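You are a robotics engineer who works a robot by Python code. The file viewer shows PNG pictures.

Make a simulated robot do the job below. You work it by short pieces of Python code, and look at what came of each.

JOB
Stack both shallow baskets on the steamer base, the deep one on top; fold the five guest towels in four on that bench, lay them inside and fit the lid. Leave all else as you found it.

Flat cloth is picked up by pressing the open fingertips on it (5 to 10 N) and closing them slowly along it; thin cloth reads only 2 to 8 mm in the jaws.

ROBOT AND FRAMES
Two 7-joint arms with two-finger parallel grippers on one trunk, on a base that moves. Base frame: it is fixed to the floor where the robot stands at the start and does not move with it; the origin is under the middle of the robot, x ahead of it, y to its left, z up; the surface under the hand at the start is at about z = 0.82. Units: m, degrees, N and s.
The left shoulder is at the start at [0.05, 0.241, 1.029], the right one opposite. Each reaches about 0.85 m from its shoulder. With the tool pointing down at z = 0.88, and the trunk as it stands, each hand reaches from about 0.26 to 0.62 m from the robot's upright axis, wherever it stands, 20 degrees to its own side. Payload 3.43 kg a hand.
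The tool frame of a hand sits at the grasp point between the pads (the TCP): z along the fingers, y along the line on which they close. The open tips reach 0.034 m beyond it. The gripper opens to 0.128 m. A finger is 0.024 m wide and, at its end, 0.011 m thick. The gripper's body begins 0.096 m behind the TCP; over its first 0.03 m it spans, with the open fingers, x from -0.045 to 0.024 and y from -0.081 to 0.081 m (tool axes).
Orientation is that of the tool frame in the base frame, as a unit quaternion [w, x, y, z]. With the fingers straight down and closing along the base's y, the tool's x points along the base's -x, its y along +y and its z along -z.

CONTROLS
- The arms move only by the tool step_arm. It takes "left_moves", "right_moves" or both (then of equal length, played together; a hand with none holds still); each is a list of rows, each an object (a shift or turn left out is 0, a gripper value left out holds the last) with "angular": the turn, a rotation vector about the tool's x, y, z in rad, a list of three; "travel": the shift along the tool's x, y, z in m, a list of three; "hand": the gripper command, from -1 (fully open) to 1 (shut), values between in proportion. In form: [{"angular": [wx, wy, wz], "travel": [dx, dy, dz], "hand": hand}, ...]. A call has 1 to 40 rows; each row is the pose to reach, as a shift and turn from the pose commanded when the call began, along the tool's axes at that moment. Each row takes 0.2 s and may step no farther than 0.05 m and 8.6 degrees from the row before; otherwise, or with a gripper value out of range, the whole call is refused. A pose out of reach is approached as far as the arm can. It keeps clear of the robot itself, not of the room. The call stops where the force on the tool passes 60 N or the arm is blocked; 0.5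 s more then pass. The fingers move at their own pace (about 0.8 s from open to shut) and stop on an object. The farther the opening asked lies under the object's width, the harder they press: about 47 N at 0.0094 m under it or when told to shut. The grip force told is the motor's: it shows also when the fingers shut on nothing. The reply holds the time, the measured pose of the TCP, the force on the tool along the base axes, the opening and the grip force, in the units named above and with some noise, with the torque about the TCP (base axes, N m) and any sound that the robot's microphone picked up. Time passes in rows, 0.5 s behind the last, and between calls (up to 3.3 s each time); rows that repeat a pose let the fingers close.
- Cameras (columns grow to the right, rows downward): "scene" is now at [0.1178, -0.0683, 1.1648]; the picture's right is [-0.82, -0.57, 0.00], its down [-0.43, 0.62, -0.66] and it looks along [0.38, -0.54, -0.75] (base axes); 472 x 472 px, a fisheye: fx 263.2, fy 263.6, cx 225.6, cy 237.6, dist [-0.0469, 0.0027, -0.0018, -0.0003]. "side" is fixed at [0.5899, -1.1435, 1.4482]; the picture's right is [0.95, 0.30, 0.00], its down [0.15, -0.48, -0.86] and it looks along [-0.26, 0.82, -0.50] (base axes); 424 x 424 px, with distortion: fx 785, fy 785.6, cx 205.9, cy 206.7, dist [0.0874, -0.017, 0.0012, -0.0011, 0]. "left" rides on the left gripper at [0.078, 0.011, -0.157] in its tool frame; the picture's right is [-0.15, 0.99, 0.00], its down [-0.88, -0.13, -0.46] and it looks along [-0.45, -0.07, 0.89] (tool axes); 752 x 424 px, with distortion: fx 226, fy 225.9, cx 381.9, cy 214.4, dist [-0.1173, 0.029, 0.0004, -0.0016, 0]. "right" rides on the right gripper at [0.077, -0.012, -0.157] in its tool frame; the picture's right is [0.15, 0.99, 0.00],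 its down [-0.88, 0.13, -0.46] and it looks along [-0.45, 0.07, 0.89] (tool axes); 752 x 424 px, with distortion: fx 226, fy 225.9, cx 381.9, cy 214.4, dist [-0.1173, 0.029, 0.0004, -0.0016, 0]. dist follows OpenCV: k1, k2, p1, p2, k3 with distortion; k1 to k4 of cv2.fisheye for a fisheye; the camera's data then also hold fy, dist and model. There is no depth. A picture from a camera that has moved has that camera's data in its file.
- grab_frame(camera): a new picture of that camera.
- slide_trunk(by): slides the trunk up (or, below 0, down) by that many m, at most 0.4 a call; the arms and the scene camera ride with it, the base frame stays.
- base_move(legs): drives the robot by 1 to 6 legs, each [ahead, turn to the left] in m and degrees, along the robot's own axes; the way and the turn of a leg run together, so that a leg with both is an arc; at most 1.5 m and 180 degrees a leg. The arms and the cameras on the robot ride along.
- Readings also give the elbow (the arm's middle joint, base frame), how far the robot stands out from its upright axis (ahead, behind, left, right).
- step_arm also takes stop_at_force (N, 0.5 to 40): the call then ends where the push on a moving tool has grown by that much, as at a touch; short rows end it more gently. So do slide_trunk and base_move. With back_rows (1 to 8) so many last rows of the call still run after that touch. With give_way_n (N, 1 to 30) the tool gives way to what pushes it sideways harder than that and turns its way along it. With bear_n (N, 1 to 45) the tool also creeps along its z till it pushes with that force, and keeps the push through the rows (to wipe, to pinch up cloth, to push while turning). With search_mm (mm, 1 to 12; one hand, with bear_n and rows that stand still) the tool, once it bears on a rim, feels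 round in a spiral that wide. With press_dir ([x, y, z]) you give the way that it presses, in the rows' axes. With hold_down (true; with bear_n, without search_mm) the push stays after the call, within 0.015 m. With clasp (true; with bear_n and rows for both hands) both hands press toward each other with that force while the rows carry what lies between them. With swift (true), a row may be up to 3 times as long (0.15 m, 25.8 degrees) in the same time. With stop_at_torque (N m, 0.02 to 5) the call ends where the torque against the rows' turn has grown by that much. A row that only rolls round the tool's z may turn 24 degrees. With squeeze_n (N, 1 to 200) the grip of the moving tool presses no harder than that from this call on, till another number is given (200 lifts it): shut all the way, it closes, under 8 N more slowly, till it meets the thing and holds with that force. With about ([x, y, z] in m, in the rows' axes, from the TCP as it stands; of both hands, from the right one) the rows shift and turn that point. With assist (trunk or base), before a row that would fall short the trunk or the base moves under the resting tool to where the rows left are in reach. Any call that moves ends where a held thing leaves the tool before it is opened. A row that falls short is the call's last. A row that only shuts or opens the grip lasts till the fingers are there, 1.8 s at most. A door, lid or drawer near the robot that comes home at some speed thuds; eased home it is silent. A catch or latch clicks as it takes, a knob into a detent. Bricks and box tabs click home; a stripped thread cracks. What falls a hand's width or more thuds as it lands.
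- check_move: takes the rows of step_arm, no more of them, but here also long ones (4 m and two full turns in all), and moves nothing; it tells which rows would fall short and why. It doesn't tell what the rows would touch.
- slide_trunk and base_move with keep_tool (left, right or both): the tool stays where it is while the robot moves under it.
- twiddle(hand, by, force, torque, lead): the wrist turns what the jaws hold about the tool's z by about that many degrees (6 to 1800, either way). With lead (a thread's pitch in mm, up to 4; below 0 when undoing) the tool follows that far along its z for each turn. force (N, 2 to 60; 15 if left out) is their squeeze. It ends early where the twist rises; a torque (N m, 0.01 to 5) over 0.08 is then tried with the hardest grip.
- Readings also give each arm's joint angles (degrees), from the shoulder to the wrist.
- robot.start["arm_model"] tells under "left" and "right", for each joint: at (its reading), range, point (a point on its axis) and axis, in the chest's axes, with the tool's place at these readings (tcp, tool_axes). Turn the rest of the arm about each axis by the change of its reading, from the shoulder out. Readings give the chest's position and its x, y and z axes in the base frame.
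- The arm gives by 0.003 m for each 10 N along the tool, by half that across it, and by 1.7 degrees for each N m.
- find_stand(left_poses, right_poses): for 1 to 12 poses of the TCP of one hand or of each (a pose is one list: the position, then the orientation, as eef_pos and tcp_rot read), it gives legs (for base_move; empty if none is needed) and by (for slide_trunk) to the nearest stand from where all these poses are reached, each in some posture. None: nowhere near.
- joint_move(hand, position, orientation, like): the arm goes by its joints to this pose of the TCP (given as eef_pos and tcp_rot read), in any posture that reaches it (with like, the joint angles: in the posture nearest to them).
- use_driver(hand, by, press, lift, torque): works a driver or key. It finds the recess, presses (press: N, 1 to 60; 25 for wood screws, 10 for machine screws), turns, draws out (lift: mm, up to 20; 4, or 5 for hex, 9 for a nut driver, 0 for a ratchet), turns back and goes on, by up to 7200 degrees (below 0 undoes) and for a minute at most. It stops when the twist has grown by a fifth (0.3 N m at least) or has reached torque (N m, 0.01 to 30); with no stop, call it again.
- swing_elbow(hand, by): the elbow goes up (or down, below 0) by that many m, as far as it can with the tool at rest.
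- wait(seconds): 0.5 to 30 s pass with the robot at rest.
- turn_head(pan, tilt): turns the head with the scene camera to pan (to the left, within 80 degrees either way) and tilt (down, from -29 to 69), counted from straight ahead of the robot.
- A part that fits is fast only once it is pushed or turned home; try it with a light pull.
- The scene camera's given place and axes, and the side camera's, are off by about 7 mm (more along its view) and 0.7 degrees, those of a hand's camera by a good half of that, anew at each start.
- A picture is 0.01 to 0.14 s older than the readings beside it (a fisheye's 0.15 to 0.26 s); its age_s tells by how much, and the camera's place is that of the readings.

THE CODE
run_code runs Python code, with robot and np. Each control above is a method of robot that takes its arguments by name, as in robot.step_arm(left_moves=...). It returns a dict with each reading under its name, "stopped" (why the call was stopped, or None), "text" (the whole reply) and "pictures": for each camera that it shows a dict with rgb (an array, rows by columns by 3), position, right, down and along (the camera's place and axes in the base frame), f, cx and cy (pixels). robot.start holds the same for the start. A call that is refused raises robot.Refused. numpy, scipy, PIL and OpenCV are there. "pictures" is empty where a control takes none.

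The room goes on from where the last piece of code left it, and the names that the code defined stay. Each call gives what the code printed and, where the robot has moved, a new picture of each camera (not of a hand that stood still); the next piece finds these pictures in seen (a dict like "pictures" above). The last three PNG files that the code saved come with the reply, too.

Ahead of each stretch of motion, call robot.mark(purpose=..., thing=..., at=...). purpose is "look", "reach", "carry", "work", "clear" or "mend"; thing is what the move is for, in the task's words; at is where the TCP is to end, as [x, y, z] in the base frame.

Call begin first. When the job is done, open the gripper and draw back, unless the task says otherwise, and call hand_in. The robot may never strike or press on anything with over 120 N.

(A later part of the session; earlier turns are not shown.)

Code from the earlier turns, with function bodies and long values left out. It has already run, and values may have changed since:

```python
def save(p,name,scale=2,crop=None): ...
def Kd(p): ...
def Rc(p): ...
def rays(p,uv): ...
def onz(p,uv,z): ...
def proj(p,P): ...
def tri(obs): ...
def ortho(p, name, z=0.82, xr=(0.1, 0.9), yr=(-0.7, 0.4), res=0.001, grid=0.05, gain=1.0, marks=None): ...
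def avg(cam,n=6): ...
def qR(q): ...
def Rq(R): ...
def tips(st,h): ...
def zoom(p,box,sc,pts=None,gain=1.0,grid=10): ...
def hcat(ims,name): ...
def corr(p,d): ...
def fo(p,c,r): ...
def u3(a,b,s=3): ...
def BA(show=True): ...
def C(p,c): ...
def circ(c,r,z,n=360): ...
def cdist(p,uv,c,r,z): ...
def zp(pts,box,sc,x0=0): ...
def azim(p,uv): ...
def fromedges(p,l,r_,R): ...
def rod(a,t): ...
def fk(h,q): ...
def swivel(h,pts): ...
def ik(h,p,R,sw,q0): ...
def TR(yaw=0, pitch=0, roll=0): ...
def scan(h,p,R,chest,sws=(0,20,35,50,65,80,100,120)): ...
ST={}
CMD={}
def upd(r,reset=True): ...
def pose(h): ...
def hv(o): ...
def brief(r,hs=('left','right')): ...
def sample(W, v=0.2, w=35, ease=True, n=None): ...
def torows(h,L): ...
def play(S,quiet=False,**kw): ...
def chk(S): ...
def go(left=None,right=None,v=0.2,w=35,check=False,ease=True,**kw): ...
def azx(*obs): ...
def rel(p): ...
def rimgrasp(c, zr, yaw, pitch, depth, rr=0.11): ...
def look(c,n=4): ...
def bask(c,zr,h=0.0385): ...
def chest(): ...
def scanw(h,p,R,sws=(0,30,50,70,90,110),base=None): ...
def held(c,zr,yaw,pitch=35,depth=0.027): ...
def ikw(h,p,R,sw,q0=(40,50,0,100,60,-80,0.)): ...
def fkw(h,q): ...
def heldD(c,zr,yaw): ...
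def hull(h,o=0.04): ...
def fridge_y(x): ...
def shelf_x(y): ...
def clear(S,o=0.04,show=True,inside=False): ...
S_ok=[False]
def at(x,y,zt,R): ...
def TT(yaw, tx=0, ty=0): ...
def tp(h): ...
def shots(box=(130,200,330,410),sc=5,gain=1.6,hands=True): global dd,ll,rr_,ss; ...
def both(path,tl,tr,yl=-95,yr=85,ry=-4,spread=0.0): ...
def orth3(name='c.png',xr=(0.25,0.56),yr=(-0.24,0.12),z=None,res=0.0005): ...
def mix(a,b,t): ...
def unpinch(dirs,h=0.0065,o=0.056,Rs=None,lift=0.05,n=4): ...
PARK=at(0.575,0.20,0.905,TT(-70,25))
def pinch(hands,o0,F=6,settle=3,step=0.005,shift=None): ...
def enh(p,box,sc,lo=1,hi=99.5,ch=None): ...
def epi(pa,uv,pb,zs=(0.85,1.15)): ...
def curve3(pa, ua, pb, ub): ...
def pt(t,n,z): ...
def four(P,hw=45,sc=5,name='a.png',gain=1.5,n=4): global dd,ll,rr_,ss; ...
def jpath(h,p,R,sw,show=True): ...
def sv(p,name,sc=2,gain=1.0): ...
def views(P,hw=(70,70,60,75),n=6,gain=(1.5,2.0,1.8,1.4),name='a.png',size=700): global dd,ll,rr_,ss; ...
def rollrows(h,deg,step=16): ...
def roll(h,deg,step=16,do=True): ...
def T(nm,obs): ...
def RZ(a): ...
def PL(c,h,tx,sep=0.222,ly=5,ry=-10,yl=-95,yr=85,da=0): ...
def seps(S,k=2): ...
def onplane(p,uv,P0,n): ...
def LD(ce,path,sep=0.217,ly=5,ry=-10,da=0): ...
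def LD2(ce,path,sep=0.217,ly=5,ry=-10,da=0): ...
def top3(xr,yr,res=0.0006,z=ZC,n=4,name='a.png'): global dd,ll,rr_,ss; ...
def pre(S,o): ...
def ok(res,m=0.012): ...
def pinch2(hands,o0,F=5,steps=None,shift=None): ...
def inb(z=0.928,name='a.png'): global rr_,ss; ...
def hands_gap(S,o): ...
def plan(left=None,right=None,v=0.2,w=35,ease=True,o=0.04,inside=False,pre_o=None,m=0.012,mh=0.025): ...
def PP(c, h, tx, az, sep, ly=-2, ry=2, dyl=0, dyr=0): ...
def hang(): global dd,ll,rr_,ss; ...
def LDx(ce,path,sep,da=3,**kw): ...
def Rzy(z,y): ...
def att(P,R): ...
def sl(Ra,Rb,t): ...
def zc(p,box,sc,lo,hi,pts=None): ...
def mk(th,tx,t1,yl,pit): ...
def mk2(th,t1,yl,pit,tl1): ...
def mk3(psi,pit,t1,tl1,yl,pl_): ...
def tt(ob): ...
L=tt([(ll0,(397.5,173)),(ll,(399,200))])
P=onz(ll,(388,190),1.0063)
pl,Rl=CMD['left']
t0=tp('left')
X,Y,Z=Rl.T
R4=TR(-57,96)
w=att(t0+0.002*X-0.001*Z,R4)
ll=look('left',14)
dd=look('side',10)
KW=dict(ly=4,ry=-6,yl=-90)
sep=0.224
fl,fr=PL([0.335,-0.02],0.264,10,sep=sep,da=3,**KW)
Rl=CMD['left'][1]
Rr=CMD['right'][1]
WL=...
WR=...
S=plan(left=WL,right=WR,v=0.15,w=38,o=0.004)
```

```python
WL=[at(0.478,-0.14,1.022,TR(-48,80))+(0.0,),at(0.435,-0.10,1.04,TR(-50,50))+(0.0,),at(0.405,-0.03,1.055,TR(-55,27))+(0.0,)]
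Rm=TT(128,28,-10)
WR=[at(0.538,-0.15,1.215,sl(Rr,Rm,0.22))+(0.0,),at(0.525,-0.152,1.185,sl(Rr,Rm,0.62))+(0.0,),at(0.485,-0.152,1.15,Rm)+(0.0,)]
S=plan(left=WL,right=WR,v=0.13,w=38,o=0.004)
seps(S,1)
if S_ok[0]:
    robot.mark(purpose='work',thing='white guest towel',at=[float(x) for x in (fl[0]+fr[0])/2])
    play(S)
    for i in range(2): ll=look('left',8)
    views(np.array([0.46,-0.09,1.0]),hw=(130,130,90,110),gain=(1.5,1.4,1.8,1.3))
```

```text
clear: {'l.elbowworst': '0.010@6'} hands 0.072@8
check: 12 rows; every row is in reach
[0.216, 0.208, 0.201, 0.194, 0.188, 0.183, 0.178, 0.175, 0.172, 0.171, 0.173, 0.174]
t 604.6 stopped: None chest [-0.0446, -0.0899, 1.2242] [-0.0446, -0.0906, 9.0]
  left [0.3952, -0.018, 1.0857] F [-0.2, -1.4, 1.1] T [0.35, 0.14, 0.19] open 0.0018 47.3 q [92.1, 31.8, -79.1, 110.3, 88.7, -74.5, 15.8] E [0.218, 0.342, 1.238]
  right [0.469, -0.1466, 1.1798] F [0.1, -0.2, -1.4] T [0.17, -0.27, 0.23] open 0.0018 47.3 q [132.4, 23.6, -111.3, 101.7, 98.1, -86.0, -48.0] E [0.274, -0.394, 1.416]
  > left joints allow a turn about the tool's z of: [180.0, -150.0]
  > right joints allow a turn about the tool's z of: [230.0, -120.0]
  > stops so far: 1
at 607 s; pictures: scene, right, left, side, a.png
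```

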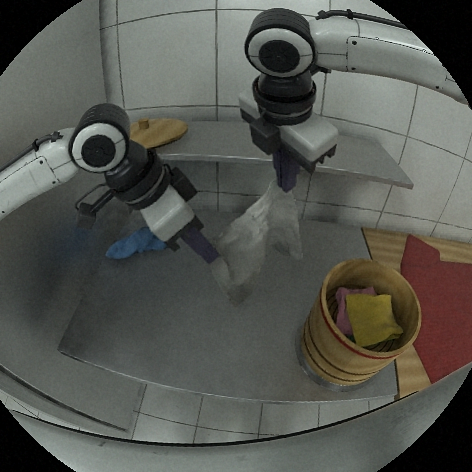

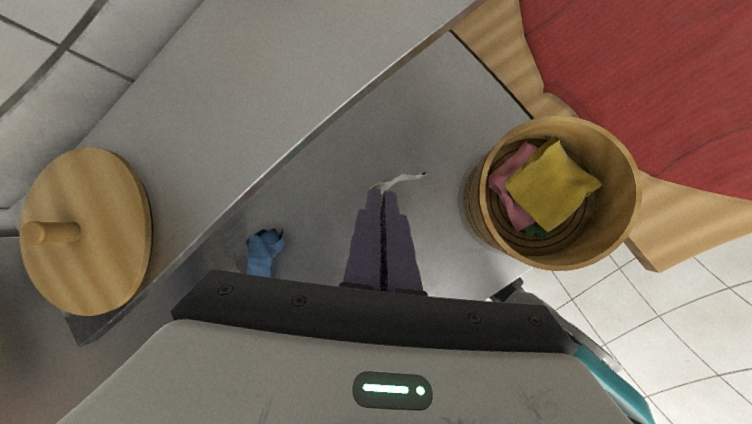

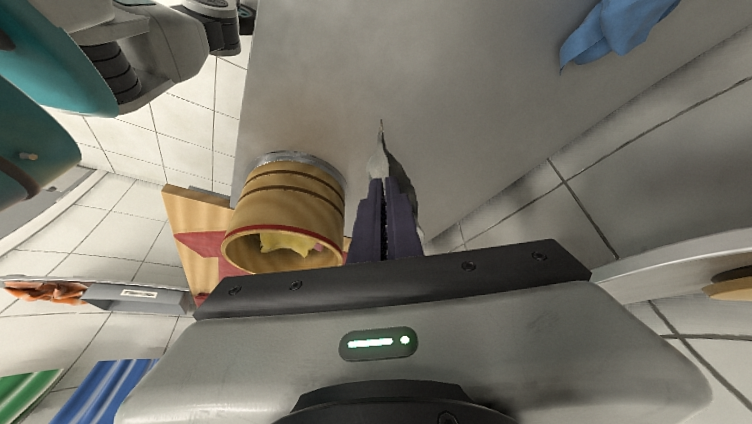

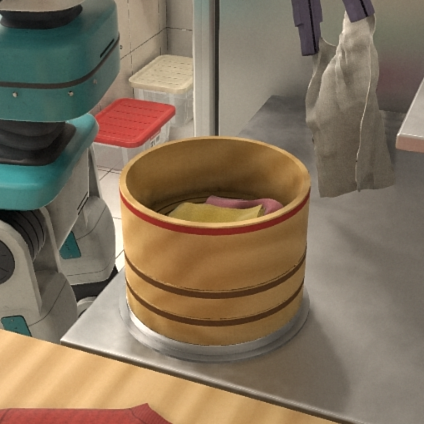

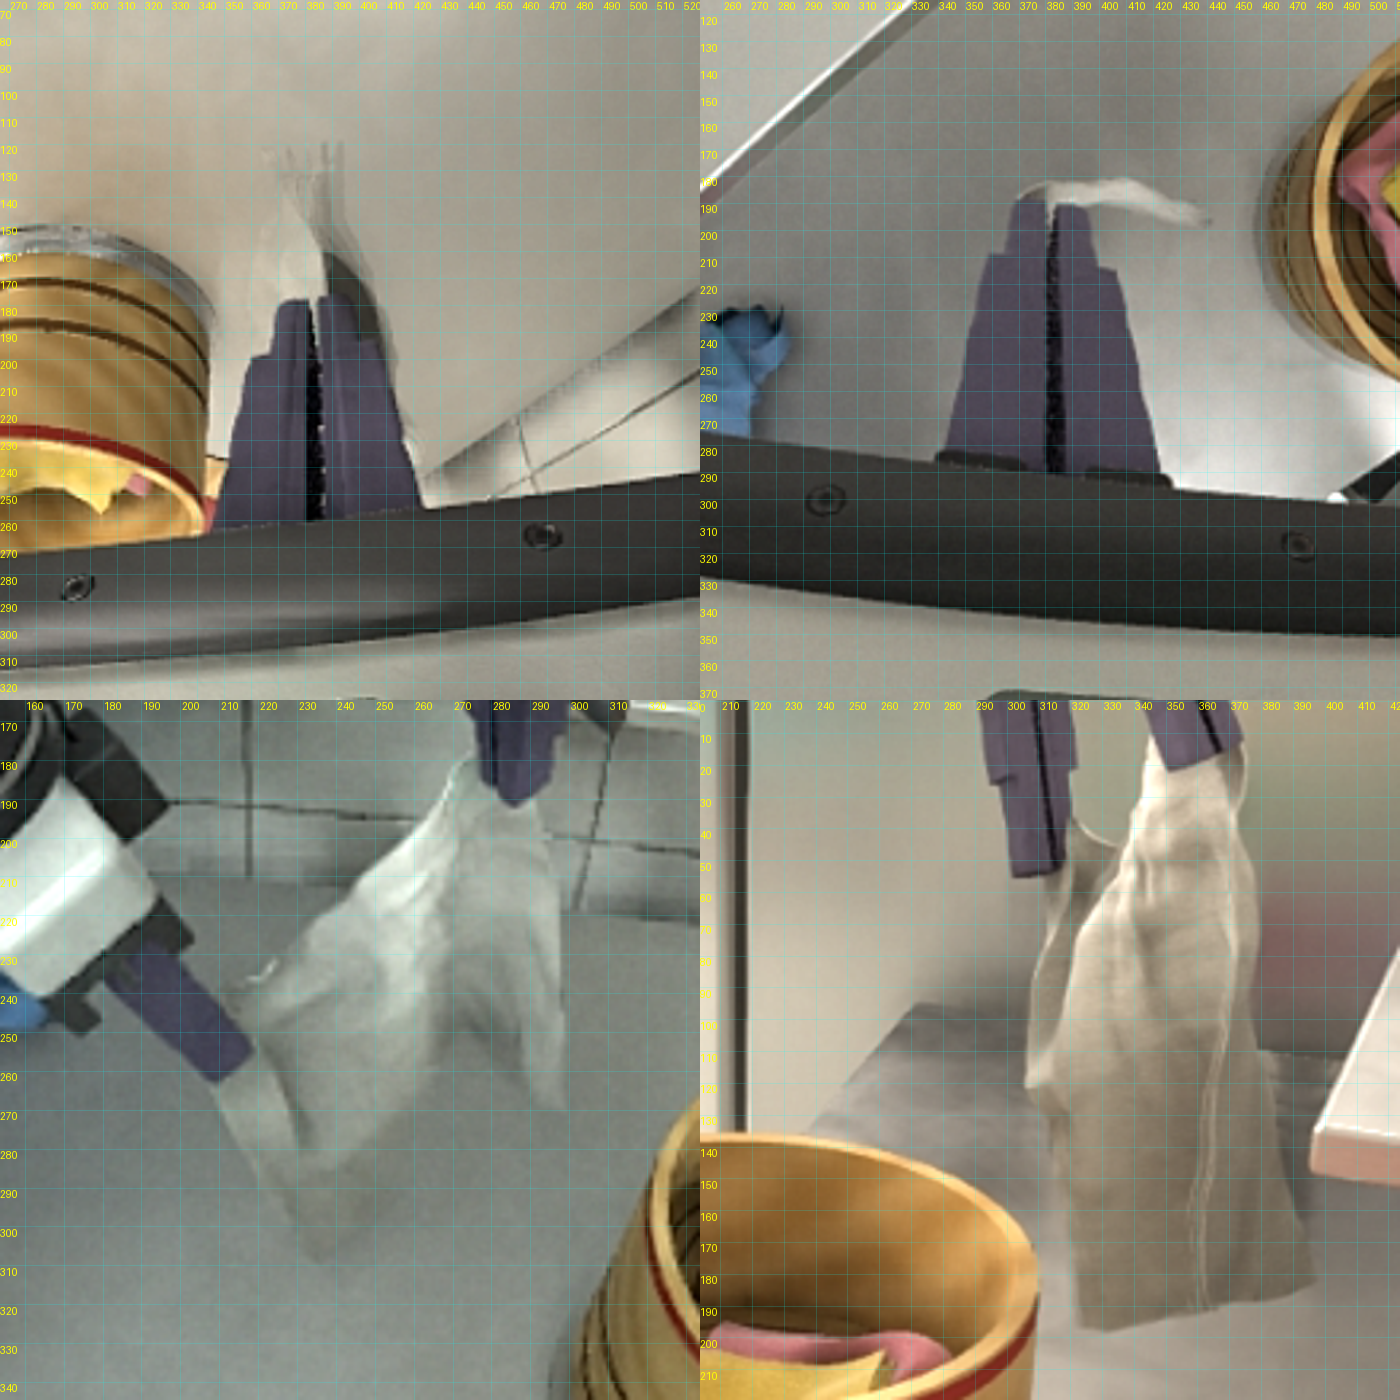

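```python
Rl=CMD['left'][1]; Rr=CMD['right'][1]
WL=[at(0.372,0.035,1.07,sl(Rl,fl[1],0.55))+(0.0,),tuple(fl[:2])+(0.0,)]
WR=[at(0.41,-0.147,1.115,sl(Rr,fr[1],0.5))+(0.0,),tuple(fr[:2])+(0.0,)]
S=plan(left=WL,right=WR,v=0.14,w=34,o=0.004)
seps(S,1)
if S_ok[0]:
    play(S)
    for i in range(3): ll=look('left',8)
    hang()
```

```text
clear: {'l.elbowworst': '0.006@8'} hands 0.079@8
check: 8 rows; every row is in reach
[0.175, 0.178, 0.183, 0.19, 0.198, 0.208, 0.218, 0.222]
t 612.0 stopped: None chest [-0.0445, -0.0899, 1.2236] [-0.0446, -0.0906, 9.0]
  left [0.3325, 0.0897, 1.1152] F [-0.8, -0.5, -0.5] T [0.13, -0.25, 0.04] open 0.0018 47.2 q [104.5, 35.1, -81.7, 116.4, 97.5, -100.3, -13.7] E [0.198, 0.354, 1.293]
  right [0.3246, -0.1272, 1.1153] F [0.6, 0.7, -1.1] T [0.1, -0.29, 0.0] open 0.0018 47.3 q [133.2, 23.5, -109.3, 117.7, 116.1, -80.4, 5.2] E [0.272, -0.393, 1.418]
  > left joints allow a turn about the tool's z of: [150.0, -190.0]
  > right joints allow a turn about the tool's z of: [200.0, -180.0]
  > stops so far: 1
at 614 s; pictures: scene, right, left, side, a.png, b.png
```

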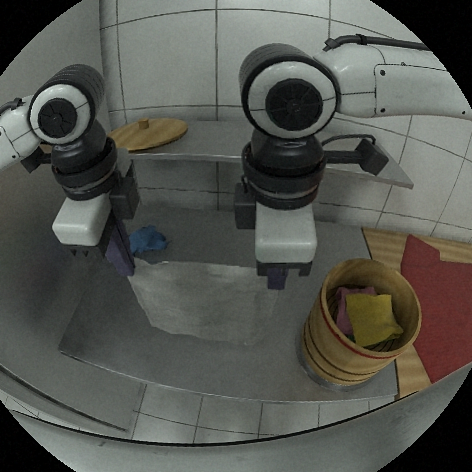

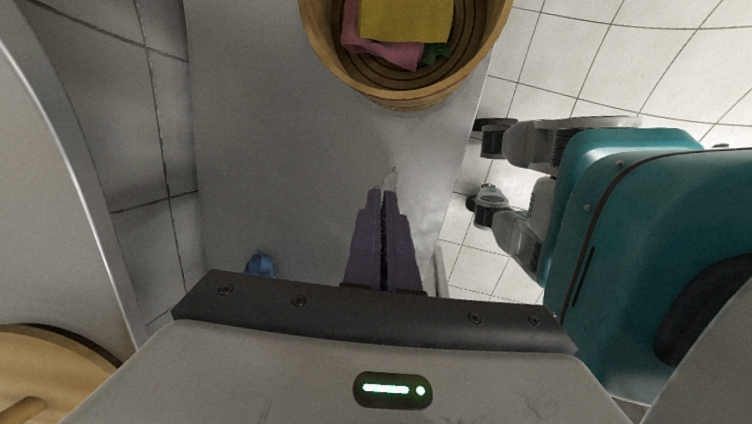

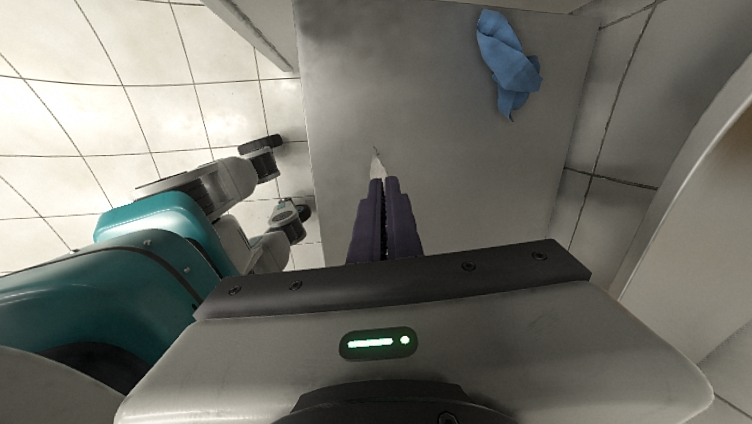

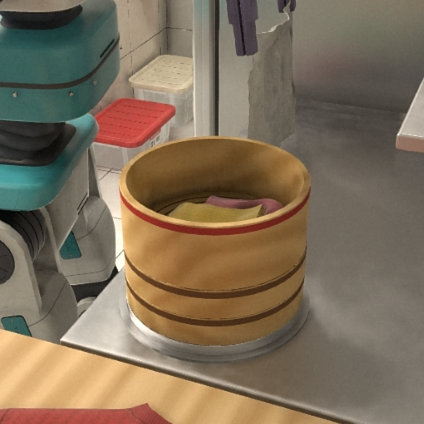

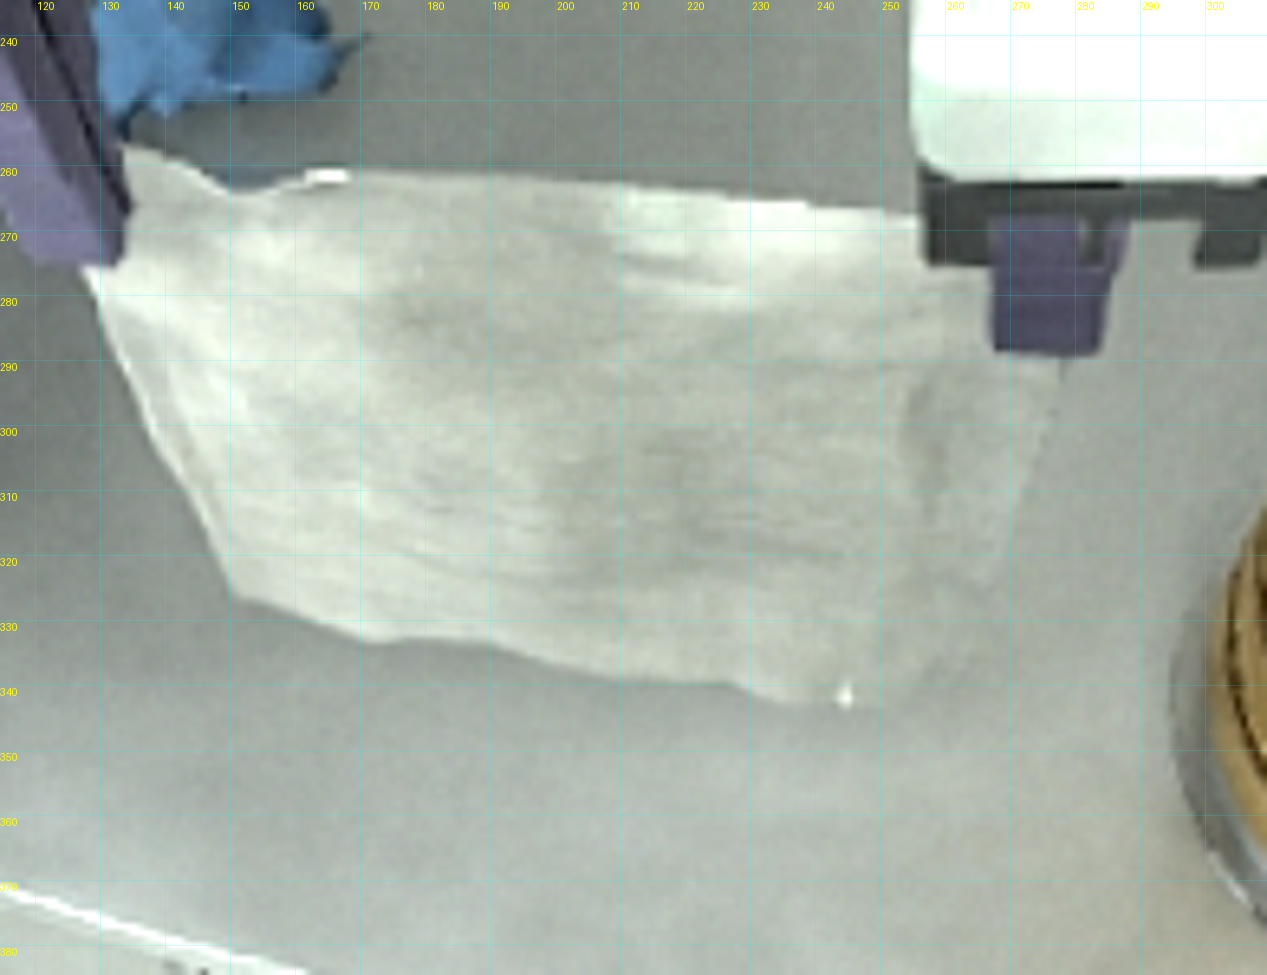

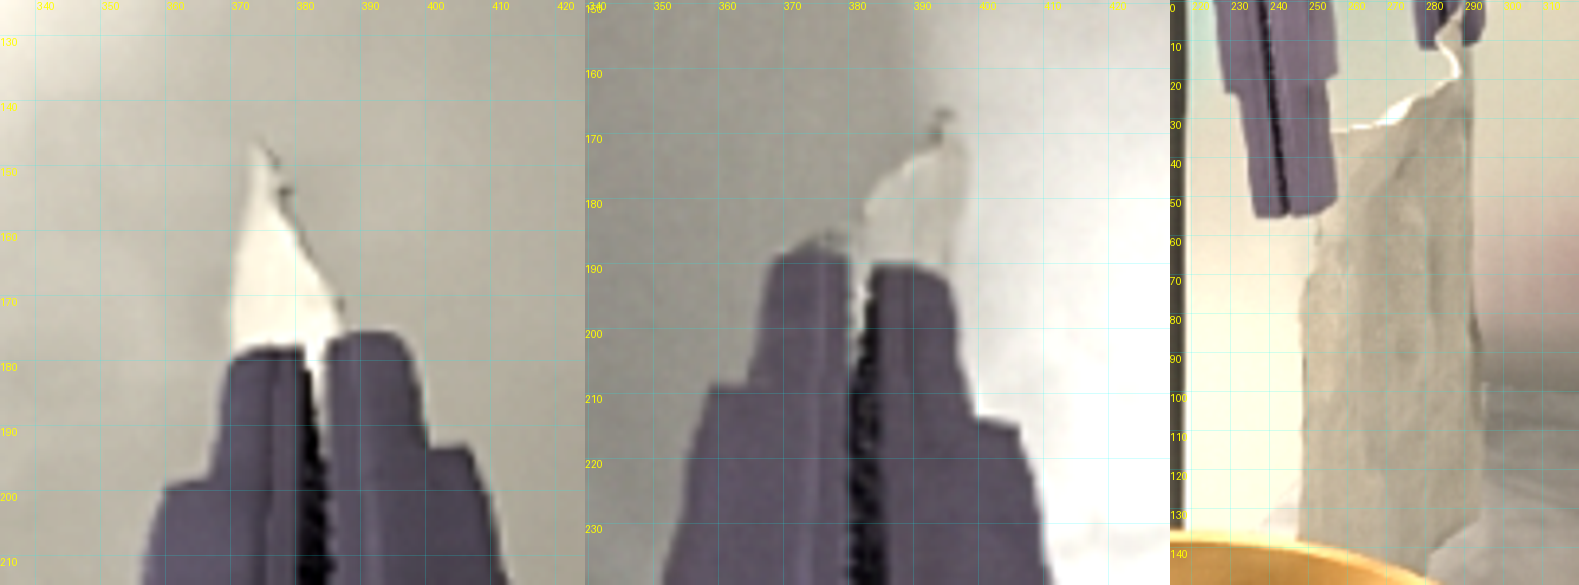

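```python
sep=0.229
WL,WR=LDx([0.345,-0.018],[(-0.012,0.25,9),(0.05,0.21,8),(0.10,0.16,8),(0.152,0.097,8)],sep,**KW)
WL=[tuple(w[:2])+(0.0,) for w in WL]; WR=[tuple(w[:2])+(0.0,) for w in WR]
S=plan(left=WL,right=WR,v=[0.05,0.25,0.22,0.15],o=0.004)
seps(S,1)
if S_ok[0]:
    robot.mark(purpose='work',thing='white guest towel',at=[float(x) for x in (WL[-1][0]+WR[-1][0])/2])
    play(S)
    top3((0.30,0.56),(-0.19,0.15))
```

```text
clear: {'l.shelf': '0.058@10', 'l.elbowworst': '0.002@2', 'r.shelf': '0.049@10'} hands 0.082@1
check: 10 rows; every row is in reach
[0.225, 0.227, 0.227, 0.227, 0.227, 0.227, 0.227, 0.227, 0.227, 0.227]
t 617.0 stopped: None chest [-0.0447, -0.0897, 1.2237] [-0.0446, -0.0906, 9.0]
  left [0.4959, 0.0869, 0.9478] F [-1.6, -0.9, 2.2] T [-0.05, -0.19, -0.09] open 0.0018 47.2 q [86.9, 19.4, -93.1, 76.7, 79.5, -82.9, -37.3] E [0.2521, 0.284, 1.206]
  right [0.4873, -0.1342, 0.9484] F [0.7, 1.2, -0.5] T [0.03, -0.23, 0.12] open 0.0018 47.1 q [108.0, 18.1, -123.6, 88.0, 99.7, -67.1, -14.6] E [0.338, -0.357, 1.306]
  > left joints allow a turn about the tool's z of: [130.0, -210.0]
  > right joints allow a turn about the tool's z of: [190.0, -150.0]
  > stops so far: 1
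at 617 s; pictures: scene, right, left, side, a.png
```

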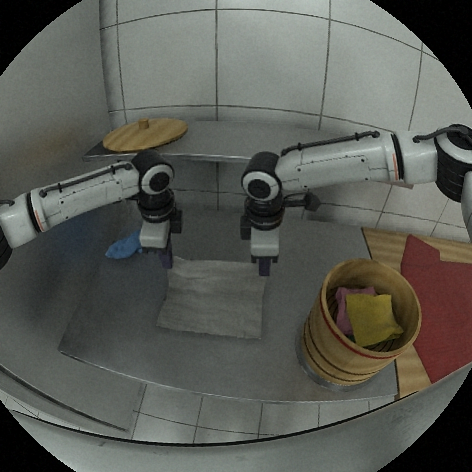

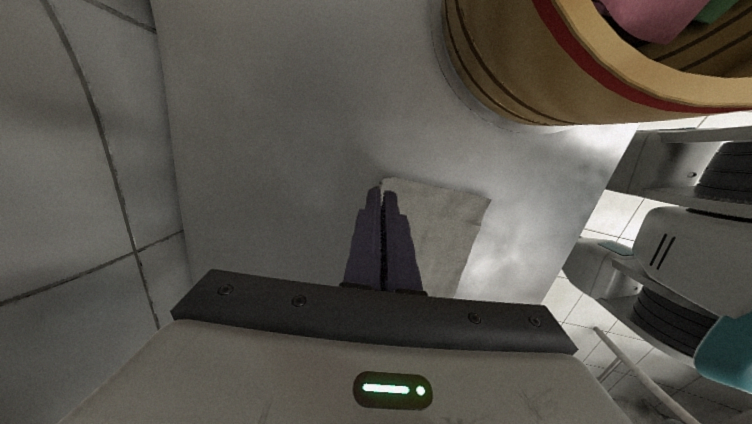

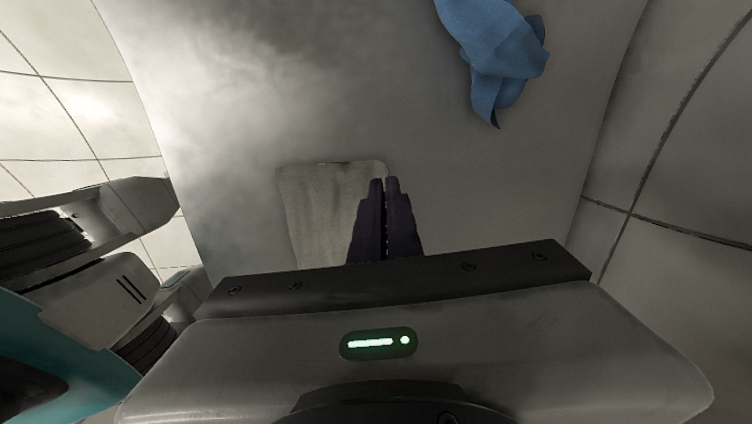

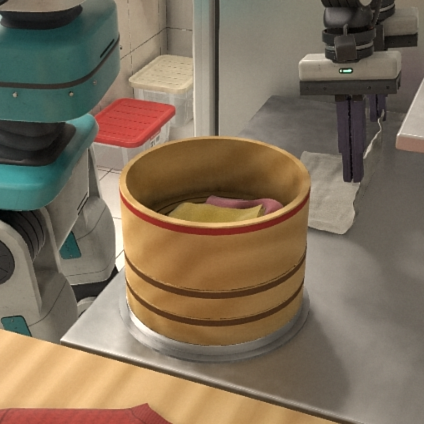

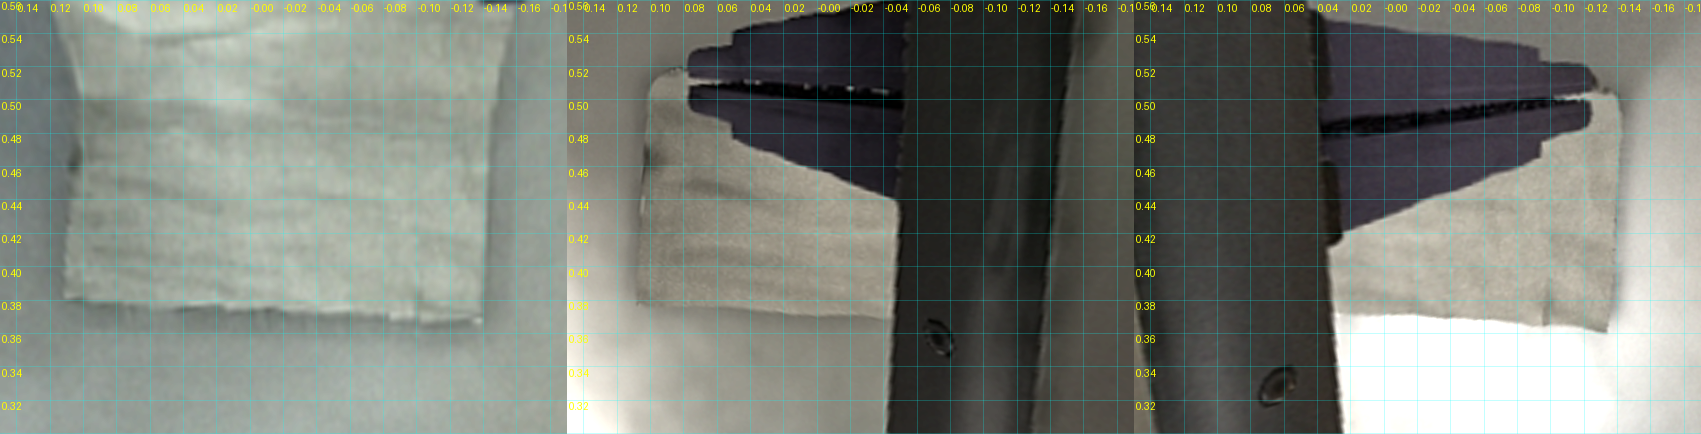

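```python
ce=[0.3695,-0.013]; da=1.5
WL,WR=LDx(ce,[(0.10,0.078,14),(0.052,0.042,23),(0.026,0.02,28)],sep,da=da,**KW)
WL=[tuple(w[:2])+(0.0,) for w in WL]; WR=[tuple(w[:2])+(0.0,) for w in WR]
S=plan(left=WL,right=WR,v=0.11,o=0.004,m=0.004)
if S_ok[0]:
    robot.mark(purpose='work',thing='white guest towel',at=[float(x) for x in (WL[-1][0]+WR[-1][0])/2])
    play(S)
    top3((0.30,0.56),(-0.19,0.15))
```

```text
clear: {'l.tips': '0.014@8', 'l.elbowworst': '-0.001@8', 'r.stack': '0.024@7', 'r.tips': '0.014@8'} hands 0.084@1
check: 8 rows; every row is in reach
  ! left off by 0.0061 0.5
t 620.0 stopped: None chest [-0.0437, -0.0931, 1.2237] [-0.0445, -0.0906, 9.0]
  left [0.3861, 0.0913, 0.8683] F [-0.8, 0.3, 0.1] T [0.03, -0.09, -0.06] open 0.0018 47.1 q [77.3, 35.7, -105.8, 118.1, 40.2, -74.4, -2.9] E [0.197, 0.358, 1.161]
  right [0.3723, -0.1246, 0.8679] F [-0.5, -2.1, -2.1] T [0.19, -0.55, 0.4] open 0.0018 47.5 q [99.2, 11.0, -129.5, 118.4, 56.3, -72.8, 41.0] E [0.349, -0.319, 1.261]
  > left joints allow a turn about the tool's z of: [200.0, -250.0]
  > right joints allow a turn about the tool's z of: [210.0, -220.0]
  > the left forearm leant on something, up to 22 N
  > stops so far: 1
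at 620 s; pictures: scene, right, left, side, a.png
```

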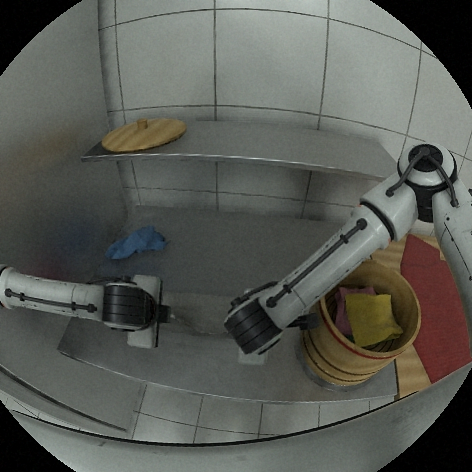

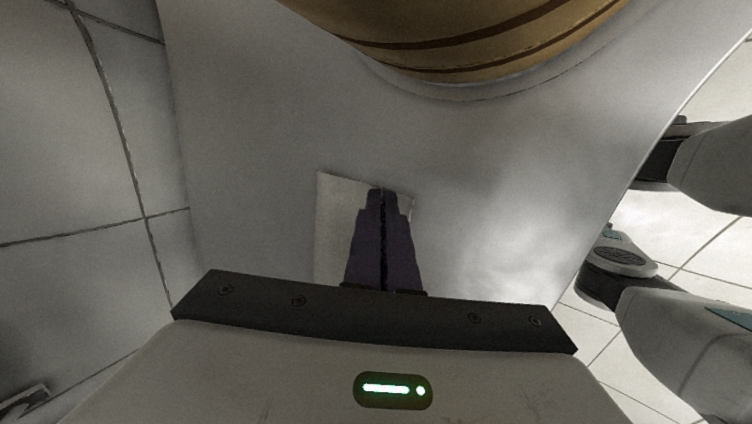

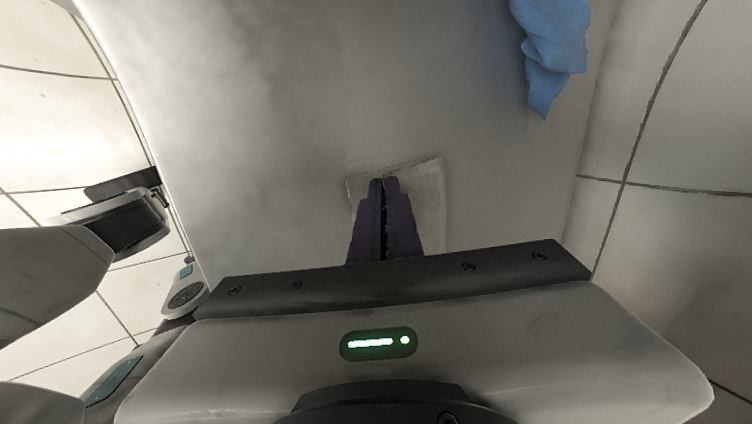

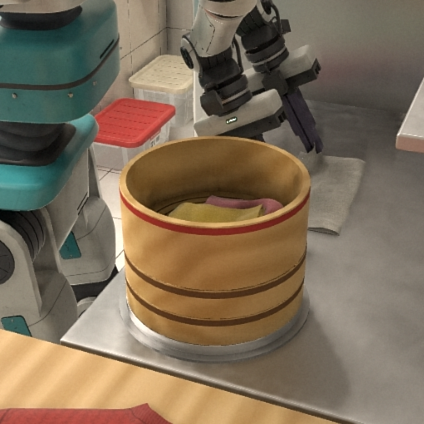

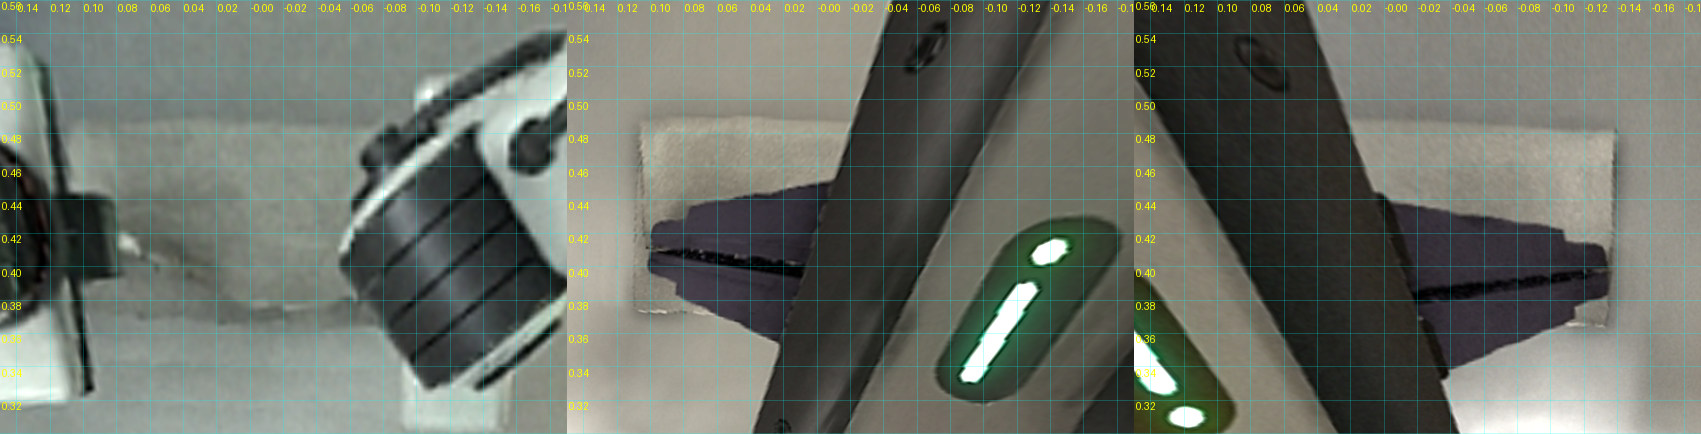

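```python
robot.mark(purpose='mend',thing='left elbow off the fridge',at=[float(x) for x in CMD['left'][0]])
r=robot.swing_elbow(hand='left',by=0.10); upd(r)
print(r['text'][:1500])
print(CMD['left'][0], pose('left')[0])
```

```text
time_s: 620.8
left_eef_pos: [0.3841, 0.0907, 0.8677]
left_tcp_rot: [0.15, 0.68, 0.693, 0.19]
left_force: [-1.1, -0.5, -0.4]
left_ft_torque: [0.07, -0.11, 0.03]
left_opening: 0.0018
left_finger_force: 46.9
left_joint angles: [77.6, 35.3, -106.3, 117.9, 40.4, -74.2, -2.7]
left_elbow: [0.198, 0.356, 1.162]
left hand out of reach, approached as far as the arm can: row 1
right_eef_pos: [0.3714, -0.1233, 0.8688]
right_tcp_rot: [0.141, -0.662, 0.708, -0.202]
right_force: [-0.4, -1.1, -2.0]
right_ft_torque: [0.23, -0.52, 0.18]
right_opening: 0.0018
right_finger_force: 47.1
right_joint angles: [99.2, 11.0, -129.5, 118.5, 56.2, -72.8, 41.0]
right_elbow: [0.349, -0.319, 1.261]
the left forearm leant on something, up to 44 N
trunk travel left (down, up): [-0.395, 0.006]
robot x, y, heading: [-0.0447, -0.0904, 9.0]
stands out: [0.48, 0.28, 0.47, 0.36]
chest position: [-0.0452, -0.0918, 1.2239]
chest axes: [[0.9888, 0.1495, 0.001], [-0.1495, 0.9888, 0.0022], [-0.0006, -0.0023, 1.0]]
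head pan, tilt: [-4.9, 42.0]
hardest press of base, trunk or arm so far: 36 N
stops so far: 2
stopped (left hand): the arm was blocked (forearm on something outside); the commanded pose is now the measured one
[0.3841 0.0907 0.8677] [0.3841 0.0907 0.8677]
at 621 s; hardest press of base, trunk or arm so far: 36 N; pictures: scene, side
```

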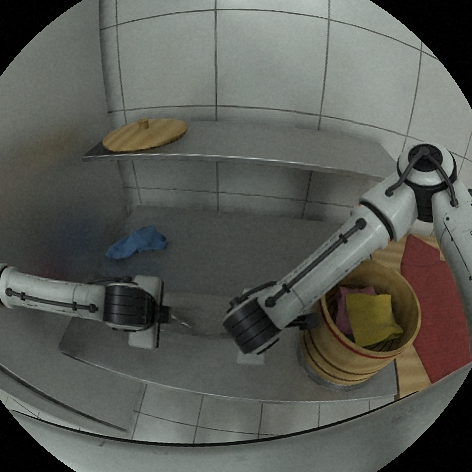

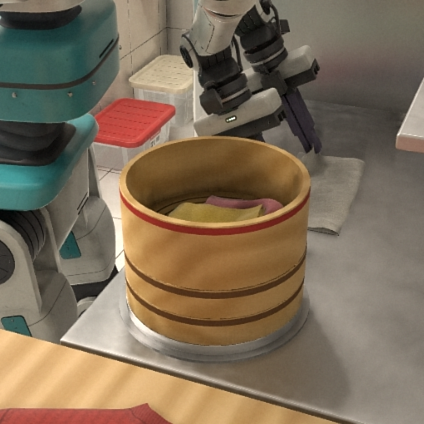

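```python
print('before',clear({'left':[CMD['left']+(0.0,)]},o=0.004))
KW2=dict(ly=15,ry=-6,yl=-88)
WL2,WR2=LDx(ce,[(0.026,0.021,26)],sep,da=da,**KW2)
S=plan(left=[tuple(WL2[0][:2])+(0.0,)],v=0.05,w=16,o=0.004,m=0.004)
for k in range(len(S['left'])):
    p_,R_=S['left'][k][:2]; print((p_-0.236*R_[:,2]).round(3),(p_+0.034*R_[:,2]).round(4))
p_,R_=CMD['left']; print('now',(p_-0.236*R_[:,2]).round(3),(p_+0.034*R_[:,2]).round(4))
```

```text
clear: {'l.tips': '0.014@1', 'l.elbowworst': '0.003@1'} hands 0.079@1
before {('left', 'stack'): (np.float64(0.26212362845321674), 1), ('left', 'shelf'): (np.float64(0.24114732720675922), 1), ('left', 'fridge'): (np.float64(0.21938910607551165), 1), ('left', 'bench'): (np.float64(0.0950765234222457), 1), ('left', 'tips'): (np.float64(0.014240257917860655), 1), ('left', 'elbowworst'): (np.float64(0.0029226035741862777), 1)}
clear: {'l.tips': '0.013@5', 'l.elbowworst': '0.008@1'} hands 0.036@5
check: 5 rows; every row is in reach
[0.276 0.07  1.076] [0.4004 0.0937 0.8378]
[0.278 0.059 1.076] [0.4011 0.0955 0.8379]
[0.281 0.048 1.075] [0.4018 0.0972 0.8382]
[0.284 0.037 1.073] [0.4025 0.0989 0.8385]
[0.286 0.032 1.072] [0.4028 0.0996 0.8387]
now [0.274 0.077 1.076] [0.3999 0.0927 0.8377]
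at 621 s; hardest press of base, trunk or arm so far: 36 N; pictures: scene, side
```

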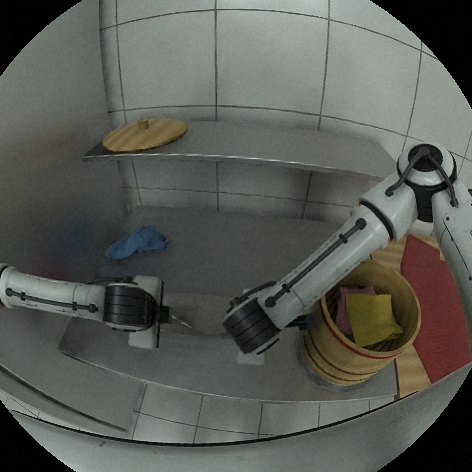

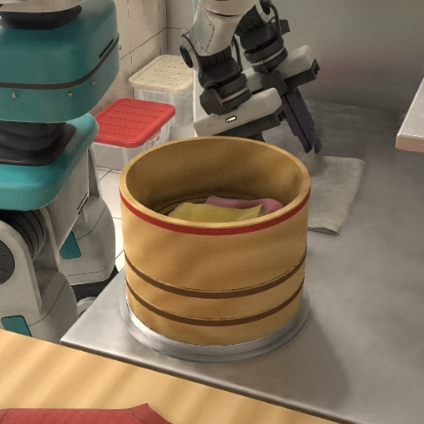

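```python
play(S)
print(ST['text'][-700:])
top3((0.30,0.56),(-0.19,0.15))
```

```text
t 622.0 stopped: None chest [-0.0445, -0.0898, 1.2237] [-0.0446, -0.0906, 9.0]
  left [0.3878, 0.0927, 0.8671] F [-1.9, -3.5, 0.4] T [0.27, -0.12, -0.13] open 0.0018 47.0 q [78.2, 26.2, -106.6, 112.4, 43.9, -86.7, 0.2] E [0.227, 0.316, 1.159]
  > left joints allow a turn about the tool's z of: [200.0, -240.0]
  > the left forearm leant on something, up to 16 N
  > hardest press of base, trunk or arm so far: 36 N
  > stops so far: 2
[0.141, -0.663, 0.707, -0.202]
right_force: [-0.8, 1.0, -2.8]
right_ft_torque: [0.21, -0.78, 0.23]
right_opening: 0.0018
right_finger_force: 47.2
right_joint angles: [99.3, 11.1, -129.4, 118.5, 56.1, -72.7, 41.0]
right_elbow: [0.349, -0.319, 1.261]
left joints allow a turn about the tool's z of: [200.0, -240.0]
the left forearm leant on something, up to 16 N
trunk travel left (down, up): [-0.395, 0.006]
robot x, y, heading: [-0.0446, -0.0906, 9.0]
stands out: [0.48, 0.28, 0.42, 0.35]
chest position: [-0.0445, -0.0898, 1.2237]
chest axes: [[0.9888, 0.149, 0.0], [-0.149, 0.9888, 0.0], [0.0, 0.0, 1.0]]
head pan, tilt: [-4.9, 42.0]
hardest press of base, trunk or arm so far: 36 N
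stops so far: 2
at 622 s; hardest press of base, trunk or arm so far: 36 N; pictures: scene, left, side, a.png
```

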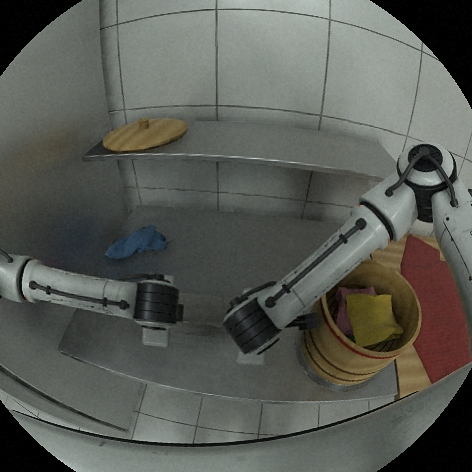

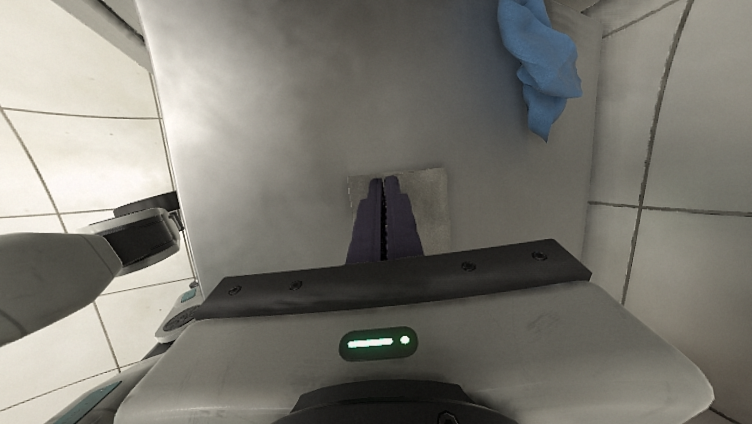

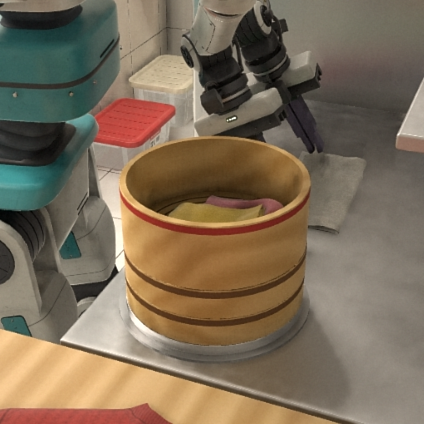

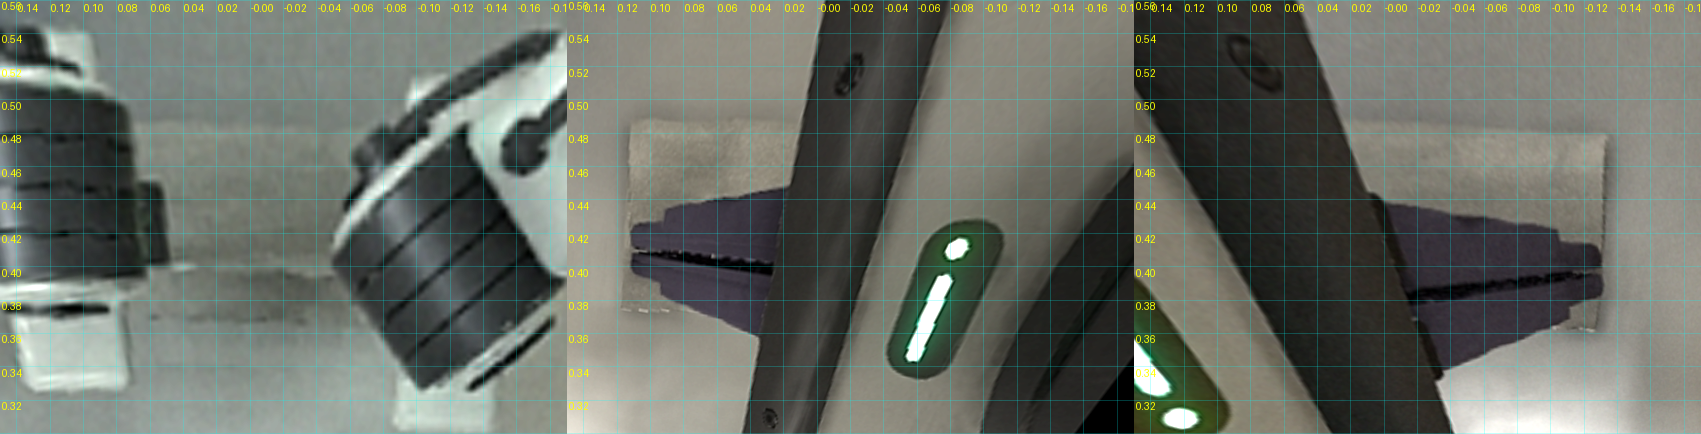

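```python
_plan0=plan
def plan(left=None,right=None,ew=0.014,**kw):
    S=_plan0(left=left,right=right,**kw)
    if left is not None:
        d=clear({'left':S['left']},o=0.004,show=False)
        v=d.get(('left','elbowworst'))
        if v is not None and v[0]<ew:
            print('ELBOW margin too small',v); S_ok[0]=False
    return S
WL,WR=LDx(ce,[(0.0,0.024,23),(-0.002,0.052,18)],sep-0.002,da=da,**KW2)
WL=[tuple(w[:2])+(0.03,) for w in WL]; WR=[tuple(w[:2])+(0.03,) for w in WR]
S=plan(left=WL,right=WR,v=0.09,o=0.03,m=0.003,pre_o=0.03)
if S_ok[0]:
    robot.mark(purpose='clear',thing='white guest towel',at=[float(x) for x in (WL[-1][0]+WR[-1][0])/2])
    play(S,quiet=False)
    pl,Rl=CMD['left']
    WL=[at(0.48,0.125,0.905,sl(Rl,PARK[1],0.4))+(0.03,), at(0.585,0.19,0.905,PARK[1])+(0.03,)]
    WR=[at(0.385,-0.07,0.895,TT(45,9,-2))+(0.05,), at(0.425,-0.01,0.872,TR(-2,0))+(0.074,)]
    S=plan(left=WL,right=WR,v=0.16,w=42,o=0.07)
    top3((0.30,0.56),(-0.19,0.15))
```

```text
clear: {'l.tips': '0.007@1', 'l.elbowworst': '0.034@3', 'r.stack': '0.026@1', 'r.tips': '0.008@1'} hands 0.031@5
check: 5 rows; every row is in reach
t 624.7 stopped: None chest [-0.0445, -0.0899, 1.2237] [-0.0446, -0.0906, 9.0]
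  left [0.3646, 0.094, 0.8994] F [-1.7, -0.2, -1.2] T [0.14, -0.34, -0.26] open 0.0299 0.1 q [81.2, 27.6, -101.5, 114.8, 56.5, -91.4, -4.1] E [0.227, 0.323, 1.177]
  right [0.3509, -0.1241, 0.9001] F [0.6, -0.1, -1.8] T [0.02, -0.26, 0.09] open 0.0299 0.0 q [103.4, 16.1, -123.4, 119.8, 71.4, -70.7, 29.6] E [0.345, -0.346, 1.283]
  > left joints allow a turn about the tool's z of: [180.0, -200.0]
  > right joints allow a turn about the tool's z of: [170.0, -210.0]
  > hardest press of base, trunk or arm so far: 36 N
  > stops so far: 2
clear: {'l.shelf': '0.044@12', 'l.tips': '0.047@1', 'l.elbowworst': '0.020@10', 'r.tips': '0.046@1'} hands 0.030@1
check: 12 rows; every row is in reach
at 625 s; hardest press of base, trunk or arm so far: 36 N; pictures: scene, right, left, side, a.png
```

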